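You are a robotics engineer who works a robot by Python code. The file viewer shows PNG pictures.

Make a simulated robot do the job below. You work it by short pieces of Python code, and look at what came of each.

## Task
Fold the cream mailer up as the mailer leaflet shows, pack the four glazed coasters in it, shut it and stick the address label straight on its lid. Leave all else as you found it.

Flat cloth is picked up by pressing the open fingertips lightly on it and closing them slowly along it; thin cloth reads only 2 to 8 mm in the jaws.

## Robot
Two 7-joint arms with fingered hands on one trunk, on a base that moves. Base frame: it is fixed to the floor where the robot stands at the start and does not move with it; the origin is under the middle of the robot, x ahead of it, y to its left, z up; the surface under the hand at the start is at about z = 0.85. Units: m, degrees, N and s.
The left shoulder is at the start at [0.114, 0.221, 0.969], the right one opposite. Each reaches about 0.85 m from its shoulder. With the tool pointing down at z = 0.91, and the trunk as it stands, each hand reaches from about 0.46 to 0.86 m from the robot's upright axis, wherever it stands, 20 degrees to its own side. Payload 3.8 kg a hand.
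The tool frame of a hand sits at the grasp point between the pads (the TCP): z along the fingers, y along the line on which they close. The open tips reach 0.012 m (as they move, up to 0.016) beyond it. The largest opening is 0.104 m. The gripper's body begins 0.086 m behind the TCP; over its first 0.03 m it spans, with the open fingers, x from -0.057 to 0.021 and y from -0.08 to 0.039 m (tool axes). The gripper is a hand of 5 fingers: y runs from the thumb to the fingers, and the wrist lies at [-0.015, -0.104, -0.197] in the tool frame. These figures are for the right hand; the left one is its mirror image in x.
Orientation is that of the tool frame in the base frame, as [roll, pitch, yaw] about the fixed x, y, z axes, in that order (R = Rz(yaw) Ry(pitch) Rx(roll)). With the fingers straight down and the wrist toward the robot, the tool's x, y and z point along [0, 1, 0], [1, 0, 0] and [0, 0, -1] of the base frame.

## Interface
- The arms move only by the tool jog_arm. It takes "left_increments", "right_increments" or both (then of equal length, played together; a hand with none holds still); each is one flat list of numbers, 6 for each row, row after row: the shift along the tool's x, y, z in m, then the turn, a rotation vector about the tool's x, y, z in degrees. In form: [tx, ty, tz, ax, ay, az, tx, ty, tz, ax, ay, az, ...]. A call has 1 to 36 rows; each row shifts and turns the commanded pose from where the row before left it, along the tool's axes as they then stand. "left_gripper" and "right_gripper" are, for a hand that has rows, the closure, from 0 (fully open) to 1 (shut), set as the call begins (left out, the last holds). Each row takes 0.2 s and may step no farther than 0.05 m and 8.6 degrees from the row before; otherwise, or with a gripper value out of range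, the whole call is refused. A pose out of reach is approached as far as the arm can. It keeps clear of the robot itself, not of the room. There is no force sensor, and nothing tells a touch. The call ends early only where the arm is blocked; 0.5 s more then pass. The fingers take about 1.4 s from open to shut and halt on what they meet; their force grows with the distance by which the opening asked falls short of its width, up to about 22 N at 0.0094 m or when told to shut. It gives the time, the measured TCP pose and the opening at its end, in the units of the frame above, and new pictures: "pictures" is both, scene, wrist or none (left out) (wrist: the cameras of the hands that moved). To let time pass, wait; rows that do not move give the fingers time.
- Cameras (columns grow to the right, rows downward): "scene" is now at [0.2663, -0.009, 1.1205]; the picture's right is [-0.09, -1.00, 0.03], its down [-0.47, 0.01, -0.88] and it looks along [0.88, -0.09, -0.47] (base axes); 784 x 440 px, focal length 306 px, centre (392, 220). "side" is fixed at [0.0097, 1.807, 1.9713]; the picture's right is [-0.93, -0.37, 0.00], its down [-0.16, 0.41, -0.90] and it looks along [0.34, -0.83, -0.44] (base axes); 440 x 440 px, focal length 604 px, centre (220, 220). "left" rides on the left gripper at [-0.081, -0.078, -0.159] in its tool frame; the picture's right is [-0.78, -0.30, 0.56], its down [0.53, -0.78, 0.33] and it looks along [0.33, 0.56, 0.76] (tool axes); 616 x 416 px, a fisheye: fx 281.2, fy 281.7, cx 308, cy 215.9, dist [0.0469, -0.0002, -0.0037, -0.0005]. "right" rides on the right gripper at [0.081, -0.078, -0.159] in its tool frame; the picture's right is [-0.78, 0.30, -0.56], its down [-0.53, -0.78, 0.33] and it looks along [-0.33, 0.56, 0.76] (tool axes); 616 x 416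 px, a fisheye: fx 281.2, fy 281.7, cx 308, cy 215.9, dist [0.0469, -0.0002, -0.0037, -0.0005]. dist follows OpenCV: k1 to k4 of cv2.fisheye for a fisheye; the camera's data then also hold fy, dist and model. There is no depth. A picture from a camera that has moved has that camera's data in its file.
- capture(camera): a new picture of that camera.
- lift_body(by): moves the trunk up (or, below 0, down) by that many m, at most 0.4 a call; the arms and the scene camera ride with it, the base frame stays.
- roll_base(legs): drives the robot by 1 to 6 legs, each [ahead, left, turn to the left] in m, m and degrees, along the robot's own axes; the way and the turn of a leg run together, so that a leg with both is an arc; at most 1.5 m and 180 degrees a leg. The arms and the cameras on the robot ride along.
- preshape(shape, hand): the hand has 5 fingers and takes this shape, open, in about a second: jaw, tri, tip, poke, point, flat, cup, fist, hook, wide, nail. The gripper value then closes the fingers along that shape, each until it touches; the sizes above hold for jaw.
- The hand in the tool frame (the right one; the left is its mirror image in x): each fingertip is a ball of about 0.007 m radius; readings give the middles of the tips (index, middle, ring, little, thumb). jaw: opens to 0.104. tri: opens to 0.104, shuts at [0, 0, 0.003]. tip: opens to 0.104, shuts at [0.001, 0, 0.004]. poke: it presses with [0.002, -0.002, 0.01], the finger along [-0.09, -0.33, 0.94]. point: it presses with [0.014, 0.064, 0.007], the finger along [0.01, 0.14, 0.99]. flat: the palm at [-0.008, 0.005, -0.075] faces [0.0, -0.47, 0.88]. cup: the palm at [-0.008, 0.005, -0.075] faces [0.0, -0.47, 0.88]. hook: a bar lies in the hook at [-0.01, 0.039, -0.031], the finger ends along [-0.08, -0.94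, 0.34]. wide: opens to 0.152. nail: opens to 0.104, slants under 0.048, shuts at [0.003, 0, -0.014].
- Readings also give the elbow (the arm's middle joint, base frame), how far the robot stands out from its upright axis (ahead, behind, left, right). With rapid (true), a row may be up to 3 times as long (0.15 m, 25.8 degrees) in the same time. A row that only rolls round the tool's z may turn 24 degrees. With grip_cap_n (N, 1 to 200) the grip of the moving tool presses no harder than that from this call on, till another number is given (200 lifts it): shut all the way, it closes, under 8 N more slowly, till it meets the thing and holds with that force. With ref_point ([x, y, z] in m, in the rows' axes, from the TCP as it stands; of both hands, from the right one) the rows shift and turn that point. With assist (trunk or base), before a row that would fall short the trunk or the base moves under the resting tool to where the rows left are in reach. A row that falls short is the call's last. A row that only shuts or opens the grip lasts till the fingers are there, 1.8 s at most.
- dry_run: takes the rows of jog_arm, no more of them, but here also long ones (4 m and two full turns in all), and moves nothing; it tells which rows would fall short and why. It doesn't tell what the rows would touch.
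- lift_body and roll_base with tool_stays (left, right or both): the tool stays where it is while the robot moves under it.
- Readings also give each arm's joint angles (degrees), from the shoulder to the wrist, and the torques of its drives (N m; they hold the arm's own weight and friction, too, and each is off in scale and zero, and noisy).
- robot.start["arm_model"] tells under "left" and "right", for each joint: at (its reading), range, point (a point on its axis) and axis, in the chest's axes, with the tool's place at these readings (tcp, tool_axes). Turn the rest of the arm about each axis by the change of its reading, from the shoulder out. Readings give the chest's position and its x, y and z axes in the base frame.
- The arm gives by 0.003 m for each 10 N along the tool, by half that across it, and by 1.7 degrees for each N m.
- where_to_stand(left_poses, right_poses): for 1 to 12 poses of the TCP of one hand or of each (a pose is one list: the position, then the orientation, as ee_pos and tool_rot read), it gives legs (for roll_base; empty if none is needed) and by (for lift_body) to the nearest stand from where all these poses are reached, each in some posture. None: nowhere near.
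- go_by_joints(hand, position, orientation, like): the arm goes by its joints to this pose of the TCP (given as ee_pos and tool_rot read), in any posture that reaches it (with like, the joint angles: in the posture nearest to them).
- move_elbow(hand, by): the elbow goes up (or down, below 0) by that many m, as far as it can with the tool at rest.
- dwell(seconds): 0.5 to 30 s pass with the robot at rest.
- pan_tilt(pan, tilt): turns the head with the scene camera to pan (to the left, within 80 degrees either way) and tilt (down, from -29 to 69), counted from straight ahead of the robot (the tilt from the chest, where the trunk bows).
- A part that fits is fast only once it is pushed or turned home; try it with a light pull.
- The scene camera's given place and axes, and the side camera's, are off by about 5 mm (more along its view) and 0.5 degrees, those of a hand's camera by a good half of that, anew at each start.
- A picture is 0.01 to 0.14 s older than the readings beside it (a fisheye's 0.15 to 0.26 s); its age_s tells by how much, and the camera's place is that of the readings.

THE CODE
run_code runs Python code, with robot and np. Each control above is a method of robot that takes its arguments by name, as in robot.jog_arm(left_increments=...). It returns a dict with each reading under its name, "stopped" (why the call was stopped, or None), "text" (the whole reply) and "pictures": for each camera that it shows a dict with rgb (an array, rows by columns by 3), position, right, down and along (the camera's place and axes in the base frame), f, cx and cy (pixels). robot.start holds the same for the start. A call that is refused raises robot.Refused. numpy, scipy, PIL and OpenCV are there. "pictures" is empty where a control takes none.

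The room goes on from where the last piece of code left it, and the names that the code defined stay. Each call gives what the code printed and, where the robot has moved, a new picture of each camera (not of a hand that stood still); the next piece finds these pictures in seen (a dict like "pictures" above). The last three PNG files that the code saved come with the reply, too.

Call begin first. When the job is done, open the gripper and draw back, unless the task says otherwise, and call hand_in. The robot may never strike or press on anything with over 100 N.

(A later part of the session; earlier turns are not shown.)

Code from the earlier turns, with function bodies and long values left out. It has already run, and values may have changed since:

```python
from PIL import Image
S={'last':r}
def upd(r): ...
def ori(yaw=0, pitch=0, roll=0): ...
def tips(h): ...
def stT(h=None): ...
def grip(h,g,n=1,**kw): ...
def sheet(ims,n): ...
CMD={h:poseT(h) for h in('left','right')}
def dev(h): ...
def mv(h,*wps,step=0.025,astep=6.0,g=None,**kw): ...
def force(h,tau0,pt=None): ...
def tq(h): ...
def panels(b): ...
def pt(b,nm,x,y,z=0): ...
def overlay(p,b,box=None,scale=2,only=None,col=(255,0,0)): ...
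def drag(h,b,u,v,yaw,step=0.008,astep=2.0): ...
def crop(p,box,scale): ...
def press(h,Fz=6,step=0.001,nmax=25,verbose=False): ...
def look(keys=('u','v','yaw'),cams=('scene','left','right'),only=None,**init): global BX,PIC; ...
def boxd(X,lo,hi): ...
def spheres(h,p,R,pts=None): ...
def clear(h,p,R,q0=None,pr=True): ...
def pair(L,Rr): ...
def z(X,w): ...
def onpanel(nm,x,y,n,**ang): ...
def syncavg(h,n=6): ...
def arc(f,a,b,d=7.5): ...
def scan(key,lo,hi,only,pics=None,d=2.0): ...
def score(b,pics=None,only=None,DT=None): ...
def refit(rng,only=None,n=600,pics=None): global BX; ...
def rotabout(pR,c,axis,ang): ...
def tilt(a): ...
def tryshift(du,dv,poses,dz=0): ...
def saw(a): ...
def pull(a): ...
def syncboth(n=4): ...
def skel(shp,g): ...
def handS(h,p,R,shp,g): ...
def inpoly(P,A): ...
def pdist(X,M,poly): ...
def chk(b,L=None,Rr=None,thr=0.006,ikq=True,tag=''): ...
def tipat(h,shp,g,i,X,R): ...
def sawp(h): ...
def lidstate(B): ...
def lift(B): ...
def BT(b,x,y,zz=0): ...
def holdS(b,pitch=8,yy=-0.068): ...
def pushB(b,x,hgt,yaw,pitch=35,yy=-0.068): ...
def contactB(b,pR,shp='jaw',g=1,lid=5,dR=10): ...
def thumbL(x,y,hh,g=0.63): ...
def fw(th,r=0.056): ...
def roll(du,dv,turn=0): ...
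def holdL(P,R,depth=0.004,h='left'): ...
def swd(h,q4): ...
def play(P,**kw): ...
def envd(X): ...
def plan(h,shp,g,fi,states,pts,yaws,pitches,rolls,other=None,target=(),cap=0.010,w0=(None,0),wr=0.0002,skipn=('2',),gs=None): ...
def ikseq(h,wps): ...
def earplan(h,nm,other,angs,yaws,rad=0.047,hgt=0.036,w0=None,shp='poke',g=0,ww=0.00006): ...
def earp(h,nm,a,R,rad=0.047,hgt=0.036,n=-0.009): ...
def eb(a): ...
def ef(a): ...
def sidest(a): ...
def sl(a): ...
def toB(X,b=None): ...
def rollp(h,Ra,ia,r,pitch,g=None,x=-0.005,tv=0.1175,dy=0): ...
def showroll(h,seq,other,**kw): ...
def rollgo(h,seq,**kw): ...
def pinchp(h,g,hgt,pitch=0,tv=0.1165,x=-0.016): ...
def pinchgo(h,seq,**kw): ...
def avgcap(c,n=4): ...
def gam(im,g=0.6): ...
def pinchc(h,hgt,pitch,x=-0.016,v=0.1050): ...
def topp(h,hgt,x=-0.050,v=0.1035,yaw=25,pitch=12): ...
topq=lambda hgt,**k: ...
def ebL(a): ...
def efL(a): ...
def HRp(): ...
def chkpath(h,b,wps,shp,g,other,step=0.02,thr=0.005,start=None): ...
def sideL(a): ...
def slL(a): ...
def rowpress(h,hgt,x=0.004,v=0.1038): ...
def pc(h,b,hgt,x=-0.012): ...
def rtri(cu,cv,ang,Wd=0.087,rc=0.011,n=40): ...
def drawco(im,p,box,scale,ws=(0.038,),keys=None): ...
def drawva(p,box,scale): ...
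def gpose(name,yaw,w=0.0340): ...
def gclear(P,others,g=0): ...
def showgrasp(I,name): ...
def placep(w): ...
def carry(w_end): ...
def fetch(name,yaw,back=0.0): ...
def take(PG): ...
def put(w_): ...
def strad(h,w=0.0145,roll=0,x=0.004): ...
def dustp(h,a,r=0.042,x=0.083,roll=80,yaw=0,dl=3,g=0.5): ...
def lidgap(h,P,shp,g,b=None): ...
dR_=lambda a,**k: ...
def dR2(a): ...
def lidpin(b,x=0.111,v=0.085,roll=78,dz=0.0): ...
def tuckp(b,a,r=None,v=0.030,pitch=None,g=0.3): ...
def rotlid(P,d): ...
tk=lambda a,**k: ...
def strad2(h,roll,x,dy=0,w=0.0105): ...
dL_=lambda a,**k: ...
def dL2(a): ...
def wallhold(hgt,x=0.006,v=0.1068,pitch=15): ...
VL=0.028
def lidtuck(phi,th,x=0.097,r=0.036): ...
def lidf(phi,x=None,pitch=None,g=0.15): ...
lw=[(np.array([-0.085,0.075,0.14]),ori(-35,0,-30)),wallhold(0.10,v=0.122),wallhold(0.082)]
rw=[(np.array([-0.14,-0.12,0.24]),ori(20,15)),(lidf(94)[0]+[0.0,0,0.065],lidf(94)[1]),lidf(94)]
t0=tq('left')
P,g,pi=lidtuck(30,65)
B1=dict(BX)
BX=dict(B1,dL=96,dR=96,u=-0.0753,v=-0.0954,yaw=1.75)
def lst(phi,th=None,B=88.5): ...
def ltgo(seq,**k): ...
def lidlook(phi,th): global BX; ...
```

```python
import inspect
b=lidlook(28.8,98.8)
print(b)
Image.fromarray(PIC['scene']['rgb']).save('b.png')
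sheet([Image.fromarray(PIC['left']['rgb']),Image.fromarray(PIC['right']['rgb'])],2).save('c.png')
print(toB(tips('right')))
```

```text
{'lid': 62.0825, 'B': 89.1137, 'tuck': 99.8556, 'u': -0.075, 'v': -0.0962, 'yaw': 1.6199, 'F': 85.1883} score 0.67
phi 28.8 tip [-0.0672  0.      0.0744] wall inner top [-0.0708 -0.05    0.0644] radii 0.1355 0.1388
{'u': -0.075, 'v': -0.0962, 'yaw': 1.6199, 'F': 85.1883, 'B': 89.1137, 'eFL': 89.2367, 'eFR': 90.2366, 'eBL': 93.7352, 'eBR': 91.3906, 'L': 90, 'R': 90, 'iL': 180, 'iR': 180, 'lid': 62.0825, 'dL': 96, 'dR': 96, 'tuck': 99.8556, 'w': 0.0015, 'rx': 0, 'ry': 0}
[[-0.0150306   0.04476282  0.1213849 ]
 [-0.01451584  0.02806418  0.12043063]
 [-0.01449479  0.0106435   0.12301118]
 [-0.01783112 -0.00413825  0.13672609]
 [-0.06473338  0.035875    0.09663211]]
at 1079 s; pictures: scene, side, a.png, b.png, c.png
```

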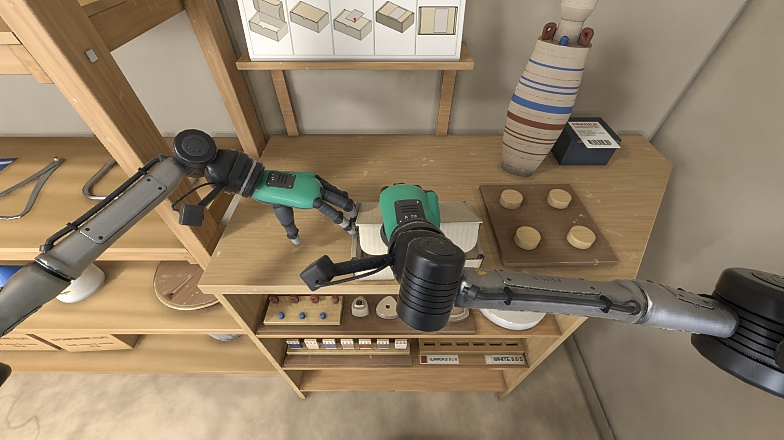

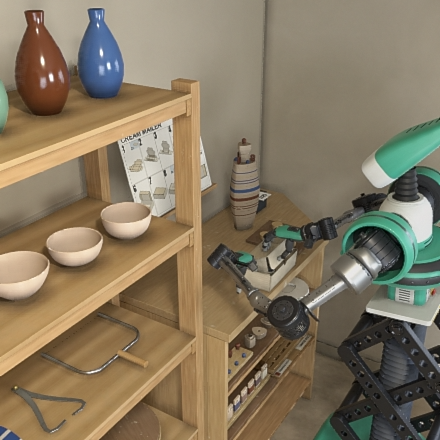

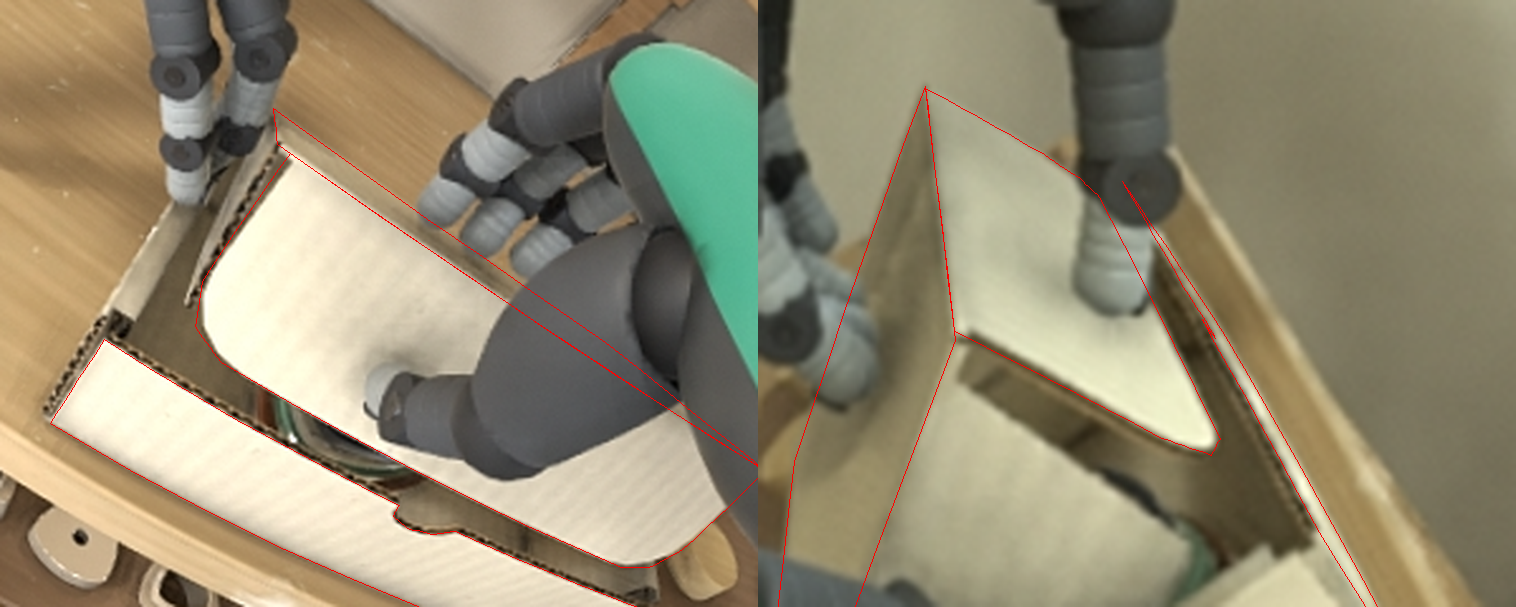

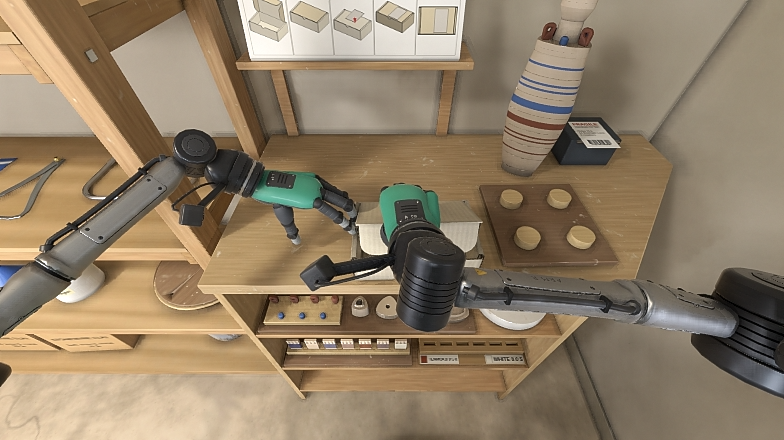

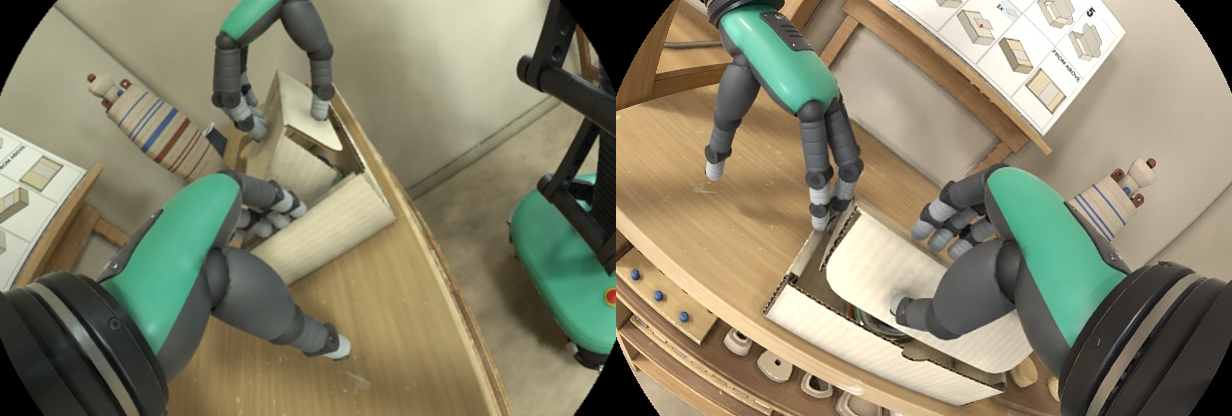

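```python
tR0=tq('right') if 'tq' in globals() else None
ltgo([(27,109),(25,110),(23,110),(21.5,110)])
b=lidlook(21.5,101)
print(force('right',tR0))
```

```text
27 109 0.61 0.04 [-1.5  0.3  3.4] [[-0.0146, 0.0288, 0.1191], [-0.0625, 0.0374, 0.0942]]
25 110 0.61 0.0394 [1.3 0.1 3.4] [[-0.0134, 0.0285, 0.1162], [-0.0606, 0.0373, 0.0889]]
23 110 0.61 0.0418 [-1.5  0.1  2.4] [[-0.0179, 0.0286, 0.1122], [-0.0663, 0.0362, 0.082]]
21.5 110 0.61 0.0411 [-1.7  0.5  1.6] [[-0.0198, 0.0278, 0.109], [-0.0669, 0.0366, 0.0778]]
{'lid': 65.9289, 'B': 90.4922, 'tuck': 104.3599, 'u': -0.0739, 'v': -0.0962, 'yaw': 1.7321, 'F': 84.8523} score 0.67
phi 23.6 tip [-0.0647  0.      0.0611] wall inner top [-0.0712 -0.05    0.0644] radii 0.1312 0.1376
[3.3 1.4 0.4]
at 1082 s; pictures: scene, right, side, a.png
```

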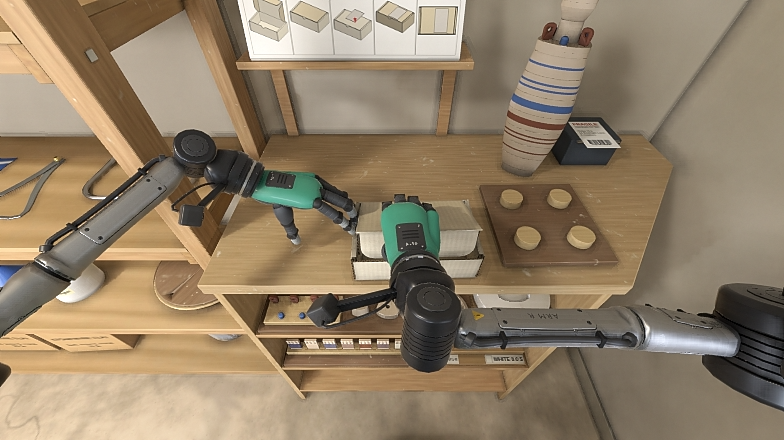

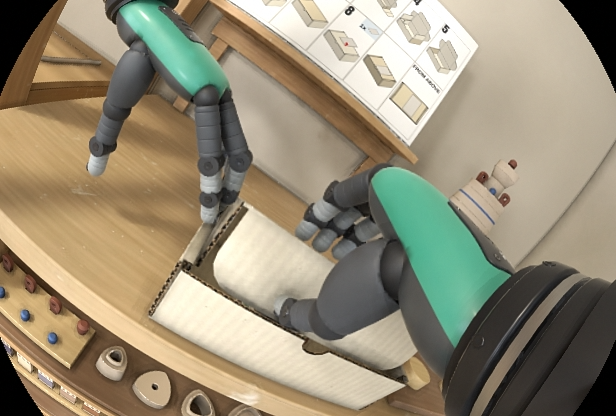

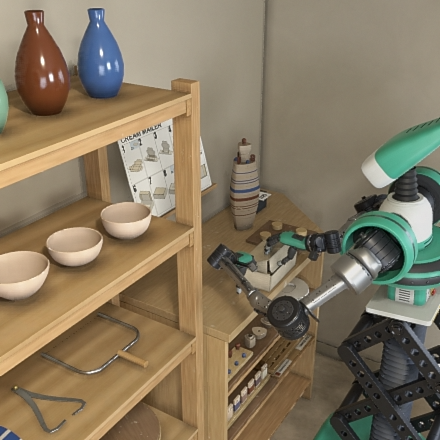

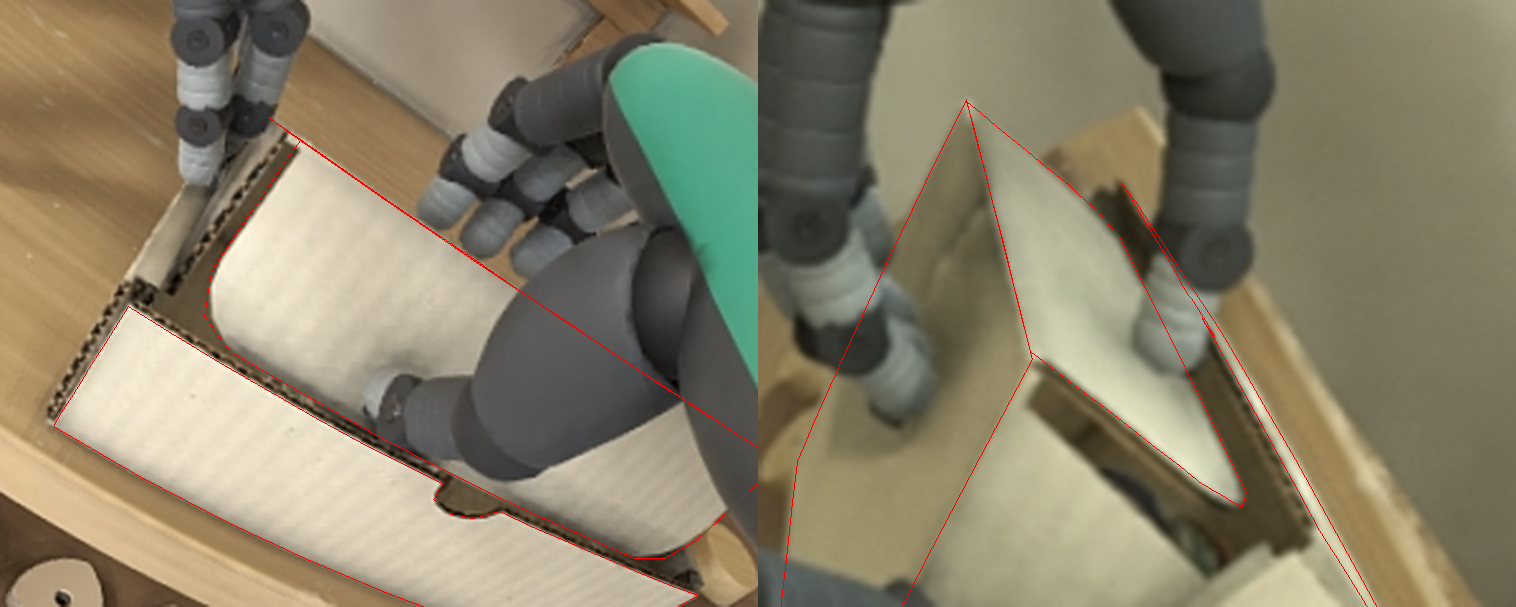

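```python
ltgo([(20,108)],r=0.033)
ltgo([(18.5,106)],r=0.029)
ltgo([(17,104)],r=0.025)
b=lidlook(19,98)
print(force('right',tR0))
```

```text
20 108 0.62 0.04 [-0.2 -0.4  3.1] [[-0.0194, 0.0277, 0.1085], [-0.0672, 0.0357, 0.0789]]
18.5 106 0.64 0.0378 [-0.2 -0.3  2.6] [[-0.0202, 0.0279, 0.1062], [-0.0665, 0.0363, 0.0804]]
17 104 0.66 0.0351 [-1.  -0.2  0.7] [[-0.0214, 0.028, 0.1023], [-0.0693, 0.0371, 0.0783]]
{'lid': 69.4403, 'B': 91.8173, 'tuck': 107.3203, 'u': -0.0736, 'v': -0.0959, 'yaw': 1.6213, 'F': 83.9631} score 0.61
phi 18.7 tip [-0.0624 -0.      0.0498] wall inner top [-0.0721 -0.05    0.0643] radii 0.1283 0.1371
[ 3.7  0.8 -0.1]
at 1086 s; pictures: scene, right, side, a.png
```

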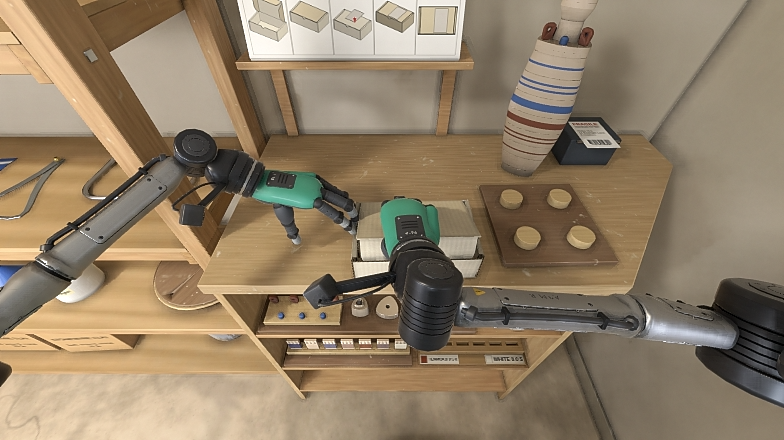

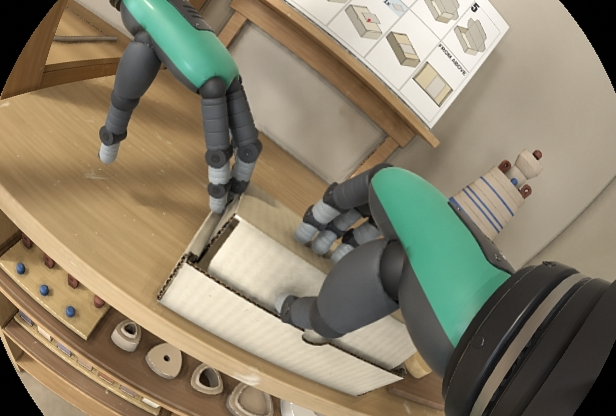

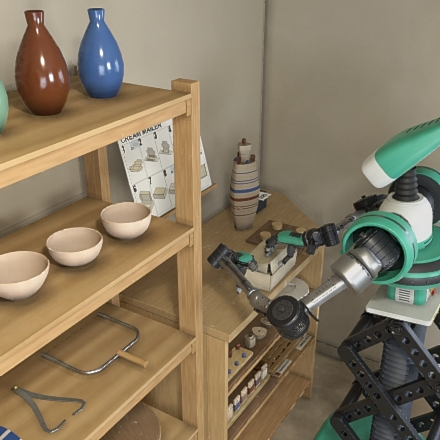

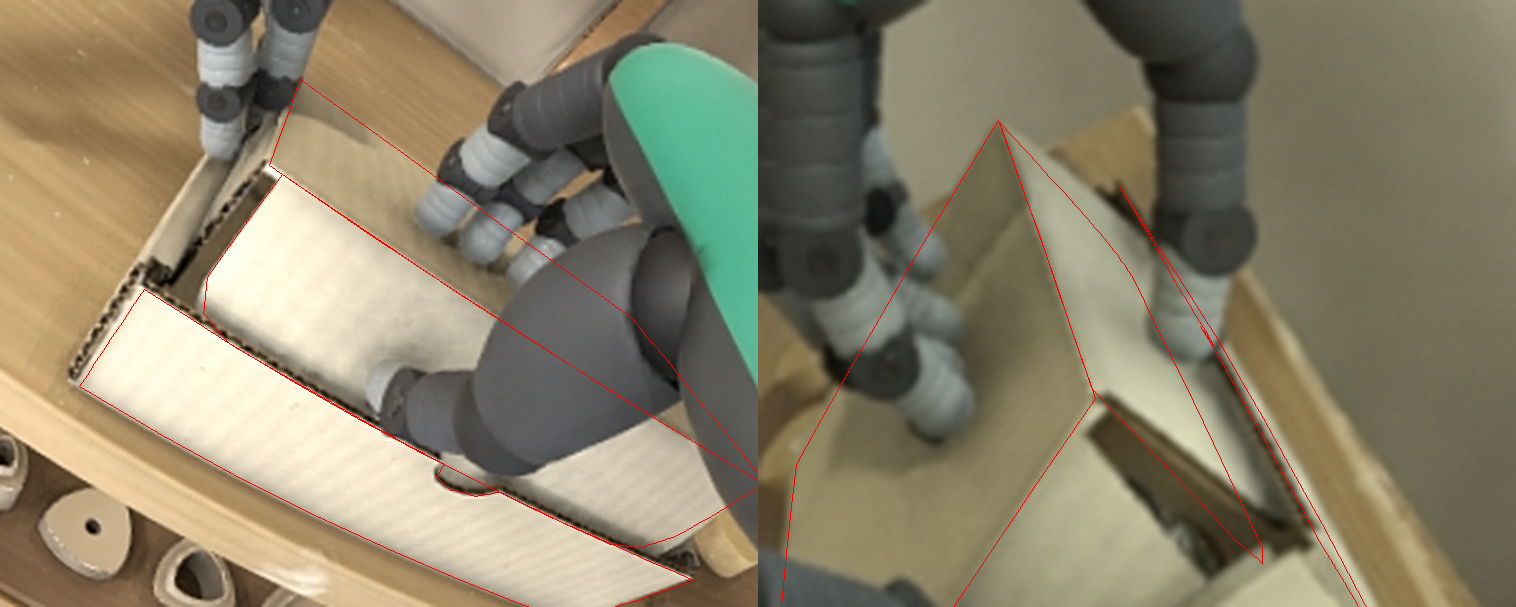

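```python
P,g0,p0=lidtuck(17,104,r=0.025); print(p0,g0)
X=pt(lst(17),'lid',0.097,VL,-0.009)
for pit,g in [(p0-5,g0-0.01),(p0-10,g0-0.04),(p0-15,0.56),(10,0.50),(8,0.44),(8,0.38)]:
    mv('right',tipat('right','jaw',g,1,X,ori(BX['yaw']+3,pit)),g=g,step=0.004,astep=2.5,quiet=True)
    print(round(pit,1),g,dev('right')[0],np.round(toB(tips('right'))[[0,1,2,4]],4).tolist())
b=lidlook(18,96)
print(force('right',tR0))
```

```text
27.253997656175702 0.655
22.3 0.645 [-0.  -0.6  0.3] [[-0.0213, 0.0433, 0.101], [-0.0196, 0.0277, 0.1012], [-0.0232, 0.0098, 0.1042], [-0.0716, 0.0357, 0.0803]]
17.3 0.615 [ 0.3 -2.1  2. ] [[-0.0213, 0.0417, 0.1034], [-0.019, 0.0261, 0.1026], [-0.021, 0.0086, 0.1067], [-0.0753, 0.0342, 0.0855]]
12.3 0.56 [1.  0.7 0.5] [[-0.0205, 0.0445, 0.1009], [-0.0187, 0.0291, 0.1012], [-0.0206, 0.0125, 0.1046], [-0.0811, 0.037, 0.0876]]
10 0.5 [-0.2 -0.2  0.7] [[-0.0223, 0.0448, 0.1014], [-0.0202, 0.0279, 0.1014], [-0.0207, 0.0105, 0.1059], [-0.0886, 0.0348, 0.09]]
8 0.44 [ 0.5 -0.5  0.7] [[-0.022, 0.0443, 0.1022], [-0.0197, 0.0275, 0.1015], [-0.0205, 0.0097, 0.1056], [-0.0941, 0.0353, 0.092]]
8 0.38 [-0.1 -0.4  0.6] [[-0.0229, 0.0441, 0.1016], [-0.0206, 0.0278, 0.1018], [-0.0216, 0.0104, 0.1054], [-0.1002, 0.0334, 0.0912]]
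{'lid': 72.4105, 'B': 89.3763, 'tuck': 101.5157, 'u': -0.0753, 'v': -0.0971, 'yaw': 1.5646, 'F': 84.9988} score 0.65
phi 18.2 tip [-0.0654 -0.      0.0492] wall inner top [-0.071  -0.05    0.0644] radii 0.1339 0.1387
[ 3.6 -0.2 -0.6]
at 1091 s; pictures: scene, right, side, a.png
```

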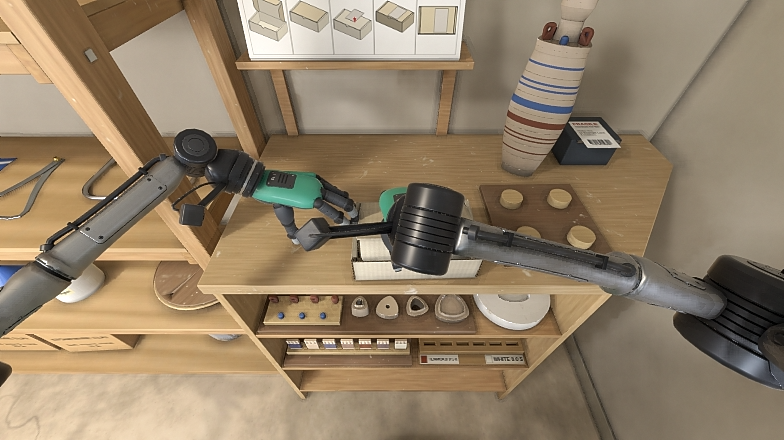

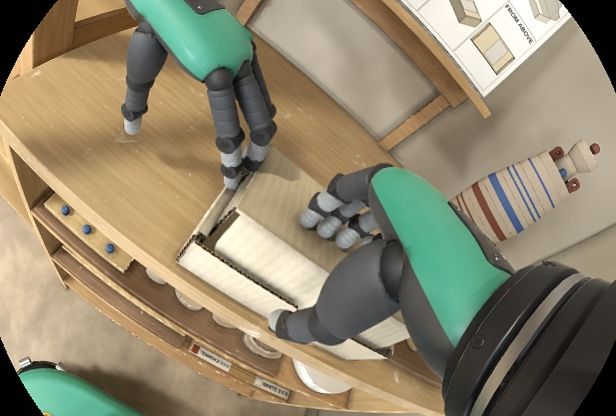

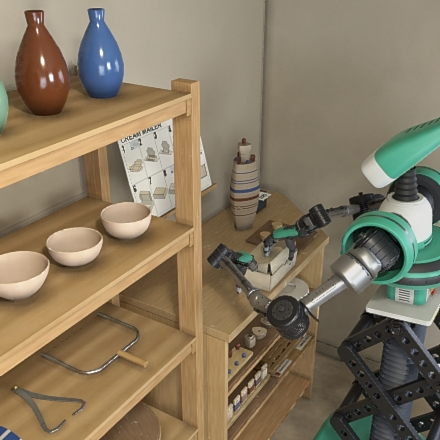

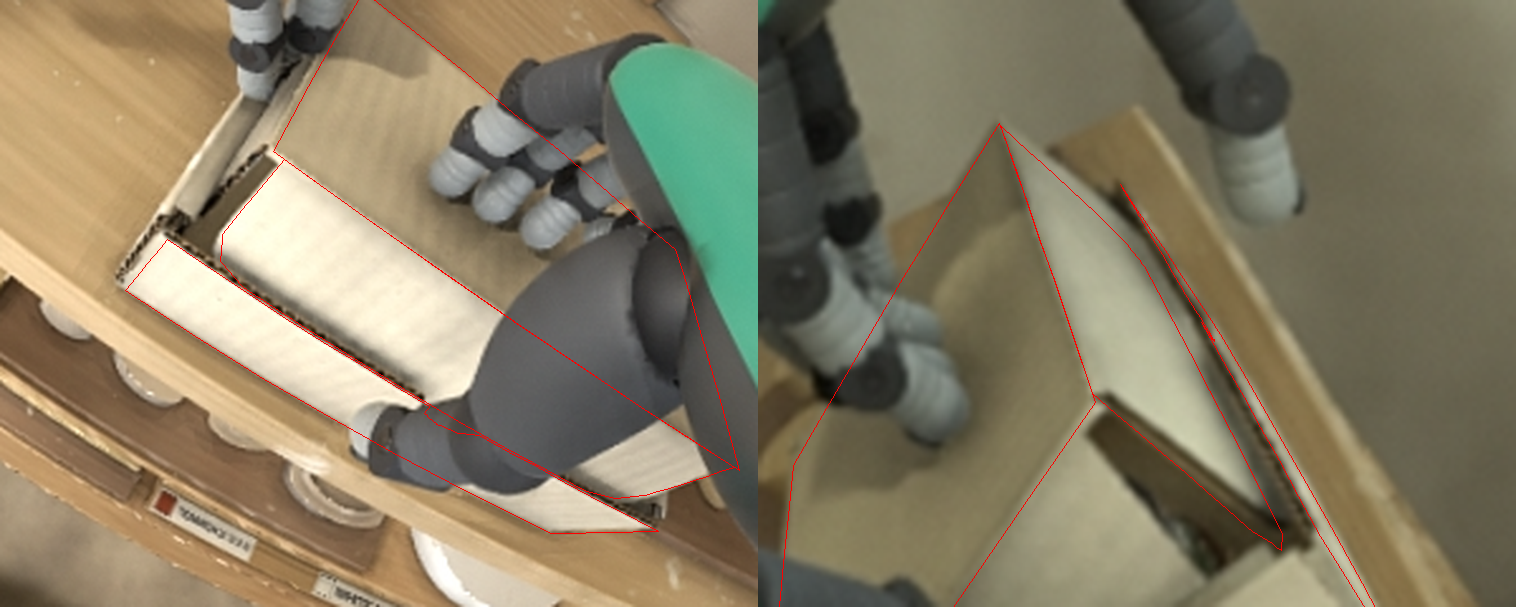

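```python
tR1=tq('right')
for phi in [14,11,8,6]:
    mv('right',lidf(phi,x=0.097,pitch=8,g=0.38),g=0.38,step=0.004,astep=2.5,quiet=True)
    F=force('right',tR1)
    print(phi,dev('right')[0],np.round(toB(tips('right'))[[0,1,2,4]],4).tolist(),F)
    if abs(F[2])>12: break
b=lidlook(7,92)
```

```text
14 [ 0.9 -0.1  1.9] [[-0.0229, 0.045, 0.0988], [-0.0217, 0.0284, 0.0987], [-0.0223, 0.0108, 0.102], [-0.1018, 0.0331, 0.0878]] [1.4 0.5 1.3]
11 [1.  0.2 1.7] [[-0.0244, 0.0452, 0.0938], [-0.0242, 0.0283, 0.0937], [-0.0238, 0.0111, 0.097], [-0.1033, 0.0335, 0.0828]] [1.2 0.  1.3]
8 [ 0.4 -0.6  0.9] [[-0.0263, 0.0444, 0.088], [-0.0261, 0.0275, 0.0878], [-0.0257, 0.0103, 0.0912], [-0.1052, 0.0327, 0.0771]] [ 0.9 -0.2  1.5]
6 [ 1.3 -2.2  2.5] [[-0.0261, 0.0429, 0.0863], [-0.0272, 0.0254, 0.0863], [-0.0255, 0.0088, 0.0895], [-0.105, 0.031, 0.0754]] [-0.1  0.1  1.6]
{'lid': 80.263, 'B': 91.684, 'tuck': 90.0381, 'u': -0.0733, 'v': -0.0978, 'yaw': 1.5869, 'F': 84.5341} score 0.63
phi 8.1 tip [-0.0745  0.      0.0267] wall inner top [-0.0715 -0.05    0.0644] radii 0.1447 0.1367
at 1094 s; pictures: scene, right, side, a.png
```

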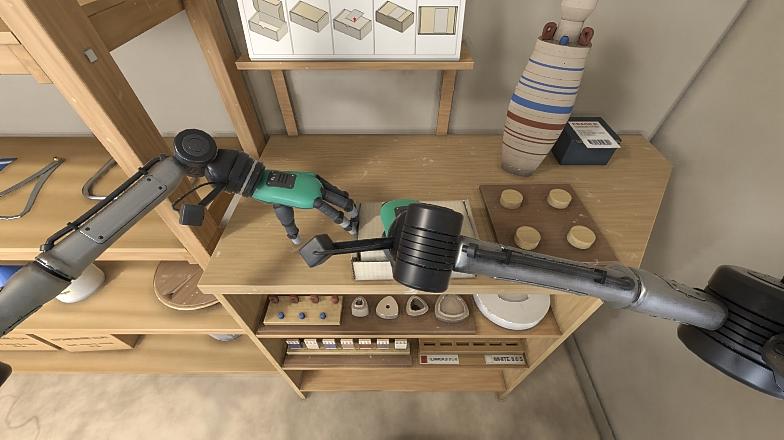

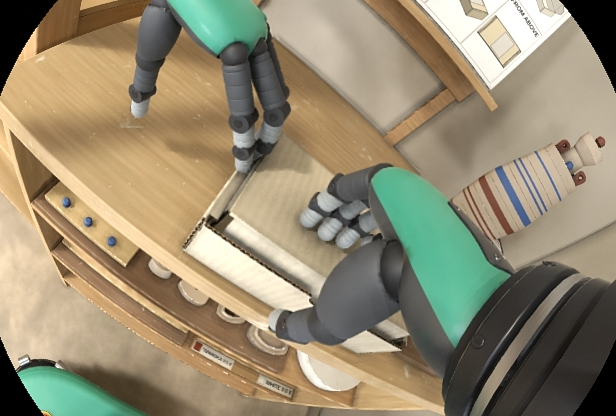

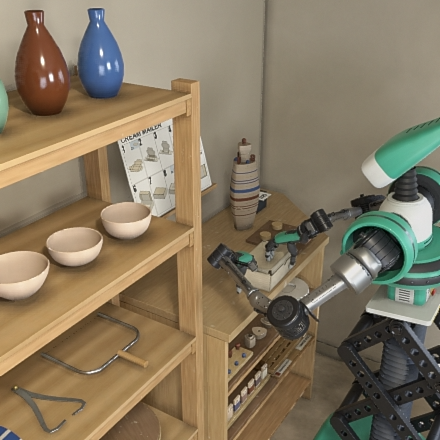

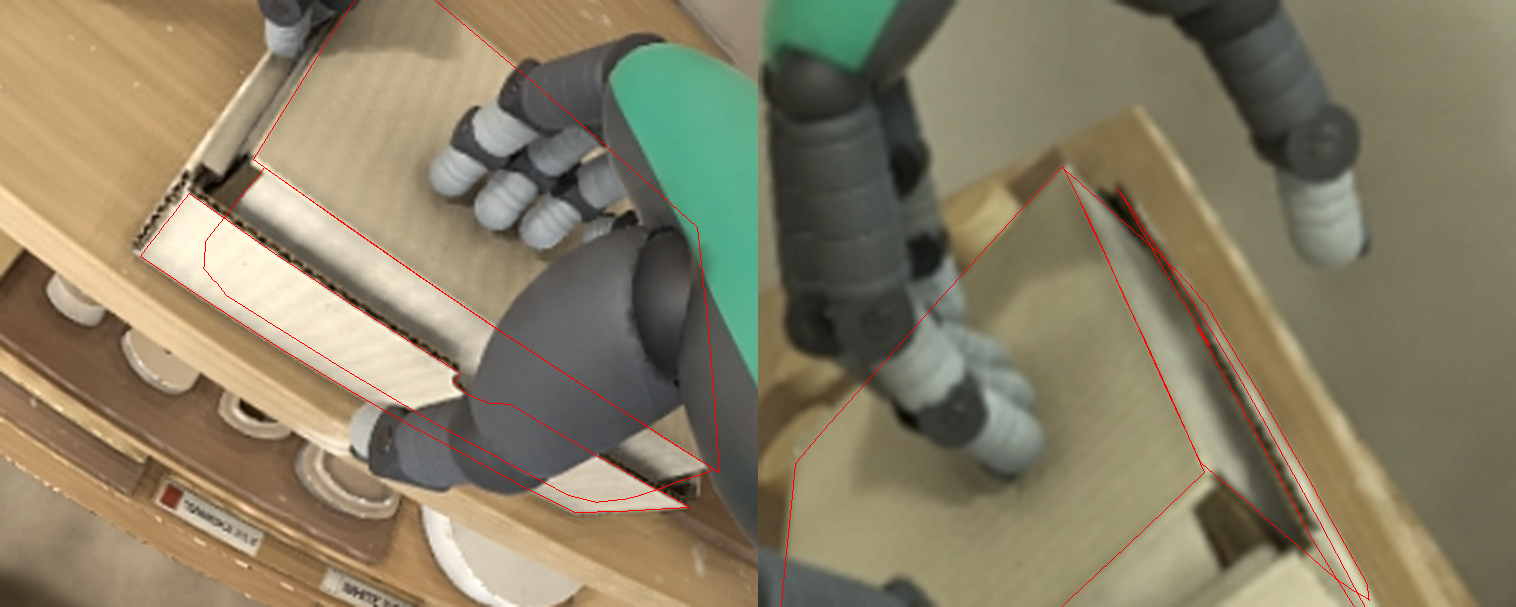

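```python
for phi in [4,2,0,-1.5,-3]:
    mv('right',lidf(phi,x=0.097,pitch=8,g=0.38),g=0.38,step=0.003,astep=2.5,quiet=True)
    F=force('right',tR1)
    print(phi,dev('right')[0],np.round(toB(tips('right'))[[0,1,2,4]],4).tolist(),F)
    if abs(F[2])>7: break
b=lidlook(0,92)
```

```text
4 [ 0.8 -1.5  1.3] [[-0.0272, 0.0435, 0.0818], [-0.0264, 0.0263, 0.0808], [-0.0267, 0.0094, 0.085], [-0.1062, 0.0318, 0.0709]] [-0.1  0.1  0.4]
2 [-0.3 -1.2  1. ] [[-0.0288, 0.0438, 0.0781], [-0.0263, 0.0276, 0.0772], [-0.0283, 0.0097, 0.0813], [-0.1077, 0.0321, 0.0672]] [ 1.3 -0.4  0.5]
0 [ 1.1 -1.   1.1] [[-0.0278, 0.044, 0.0748], [-0.0277, 0.0267, 0.074], [-0.0272, 0.0099, 0.078], [-0.1067, 0.0322, 0.0639]] [1.2 0.3 0.6]
-1.5 [-0.1 -0.7  1.8] [[-0.0292, 0.0444, 0.073], [-0.0291, 0.0271, 0.0722], [-0.0286, 0.0103, 0.0762], [-0.1081, 0.0326, 0.0621]] [ 0.9  0.5 -0.2]
-3 [ 0.5 -0.8  1.2] [[-0.0287, 0.0442, 0.0698], [-0.0286, 0.0269, 0.0691], [-0.0281, 0.0101, 0.073], [-0.1076, 0.0325, 0.0588]] [-0.3 -0.7  2.1]
{'lid': 93.0123, 'B': 89.865, 'tuck': 84.1932, 'u': -0.0755, 'v': -0.0965, 'yaw': 1.5849, 'F': 85.1386} score 0.67
phi -2.9 tip [-0.0686 -0.      0.0011] wall inner top [-0.0708 -0.05    0.0644] radii 0.1498 0.138
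at 1098 s; pictures: scene, right, side, a.png
```

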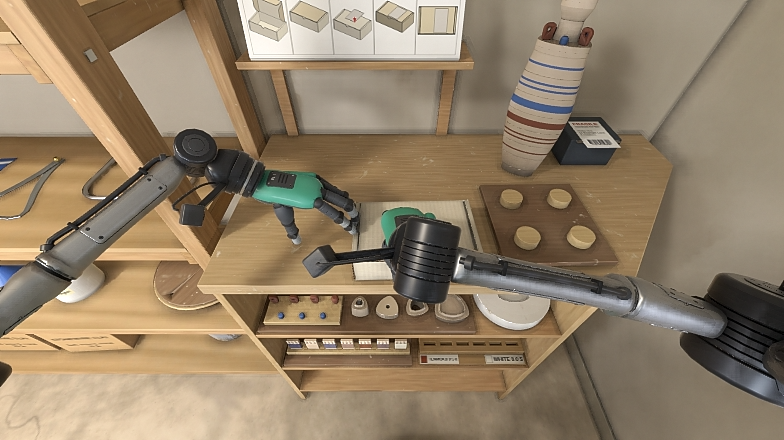

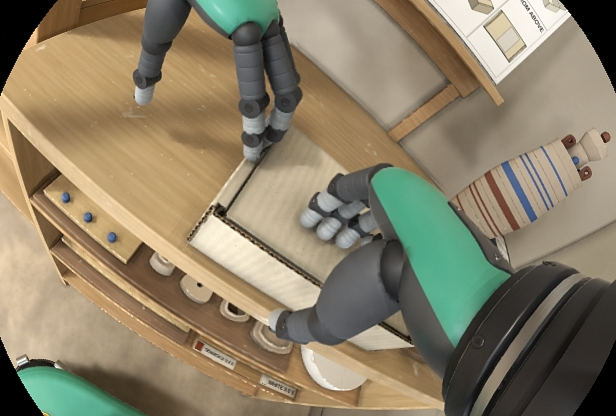

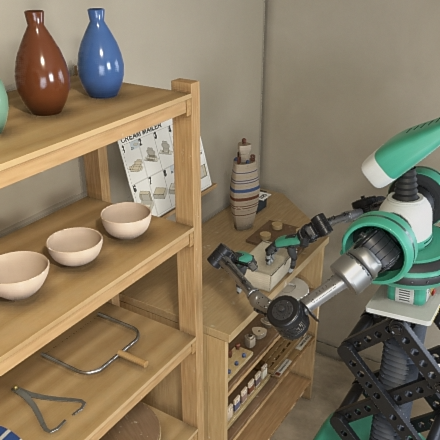

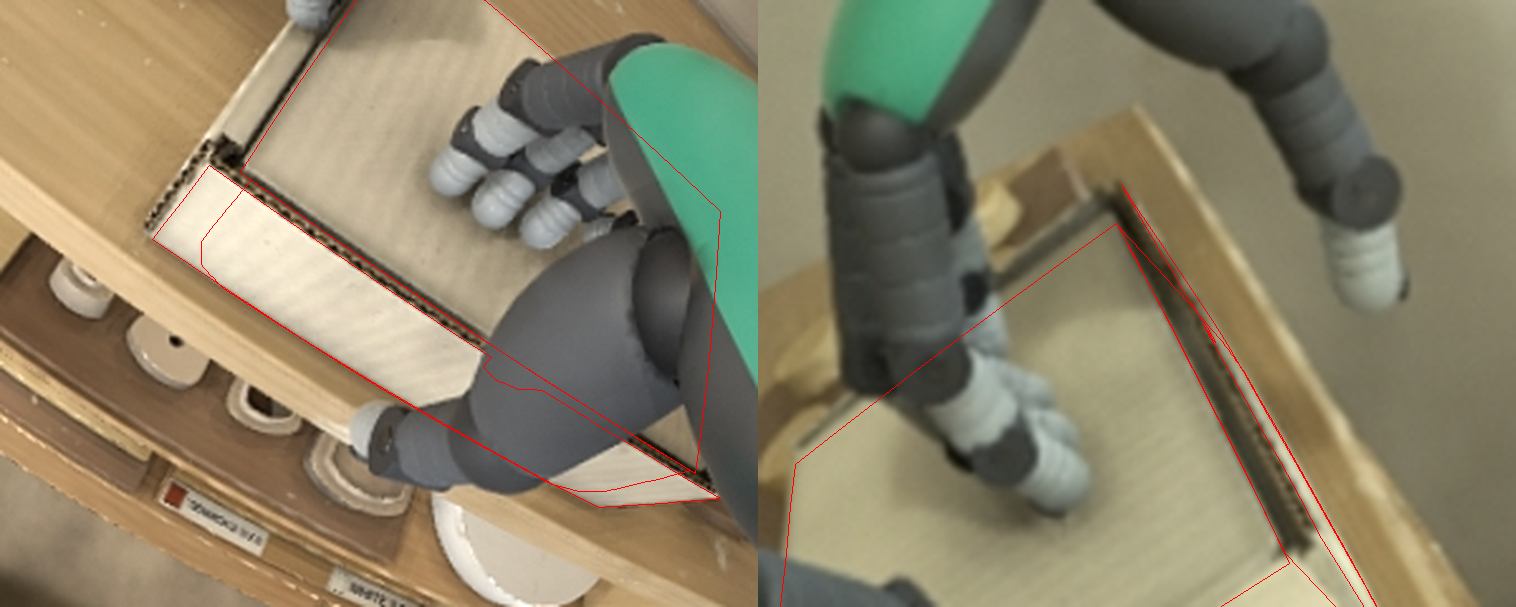

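```python
upd(robot.dwell(seconds=1.0))
for phi in [-1,1,3,6]:
    mv('right',lidf(phi,x=0.097,pitch=8,g=0.38),g=0.38,step=0.002,astep=2.5,quiet=True)
p,R=CMD['right']
mv('right',(p+[0,0,0.03],R),step=0.008,quiet=True)
upd(robot.dwell(seconds=2.0))
b=lidlook(0,88)
```

```text
{'lid': 90.9498, 'B': 90.4652, 'tuck': 85.2074, 'u': -0.0751, 'v': -0.0968, 'yaw': 1.5692, 'F': 84.9153} score 0.67
phi -1.4 tip [-0.0698 -0.      0.0044] wall inner top [-0.0711 -0.05    0.0644] radii 0.149 0.1376
at 1106 s; pictures: scene, right, side, a.png
```

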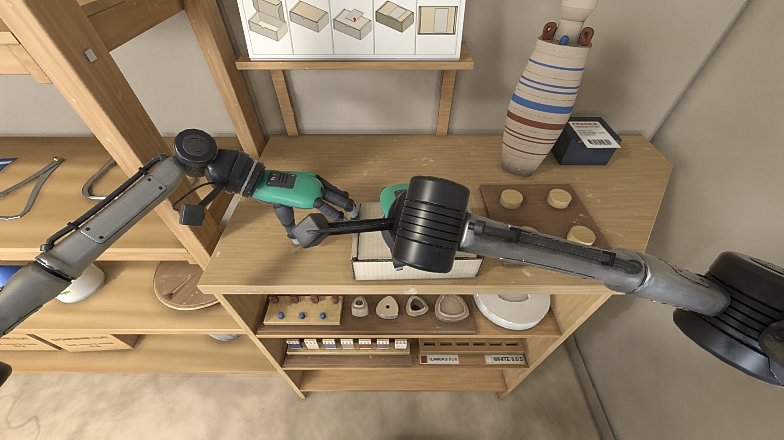

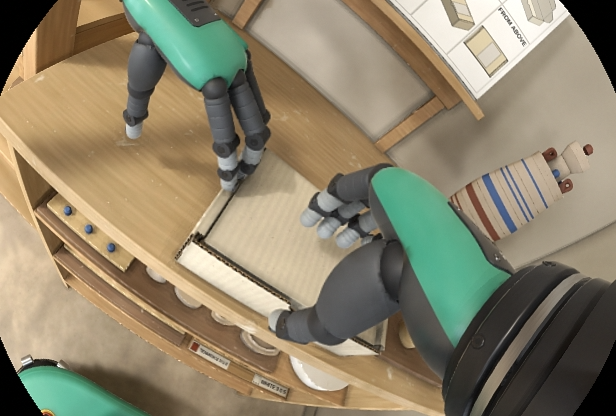

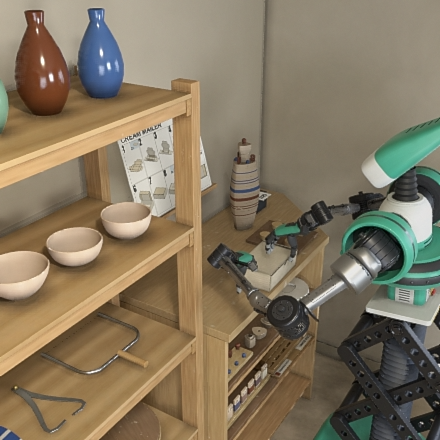

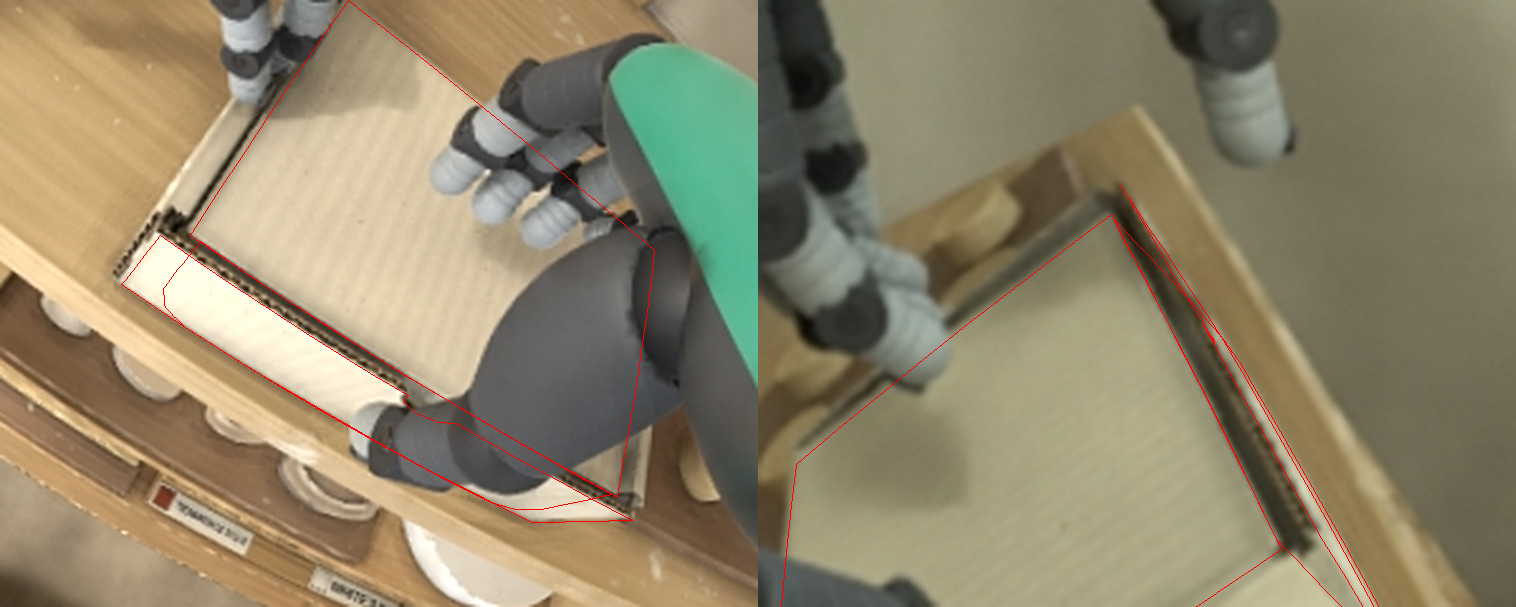

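```python
for hgt in [0.066,0.070,0.076,0.09,0.12]:
    mv('left',wallhold(hgt),step=0.004 if hgt<0.08 else 0.012,quiet=True)
p,R=CMD['left']; print(p)
mv('left',(p+[-0.02,0.05,0.05],R),step=0.02,quiet=True)
p,R=CMD['right']; print(p)
mv('right',(p+[0,0,0.06],R),step=0.02,quiet=True)
stT()
```

```text
[-0.08517745  0.06416393  0.10976962]
[-0.14324876 -0.06053863  0.11142349]
left T [-0.1043  0.1127  0.1606] rpy [165.2   0.2   1.9] w 0.0933 jaw q [49.2, 53.6, -33.4, 99.0, 110.0, -80.3, -56.1] elb [-0.383  0.387  0.229]
right T [-0.1433 -0.0603  0.1712] rpy [171.9   0.2  94.8] w 0.0655 jaw q [65.2, 27.5, -64.0, 129.4, 27.7, -105.7, 70.6] elb [-0.287 -0.391  0.222]
at 1113 s; pictures: scene, right, left, side
```

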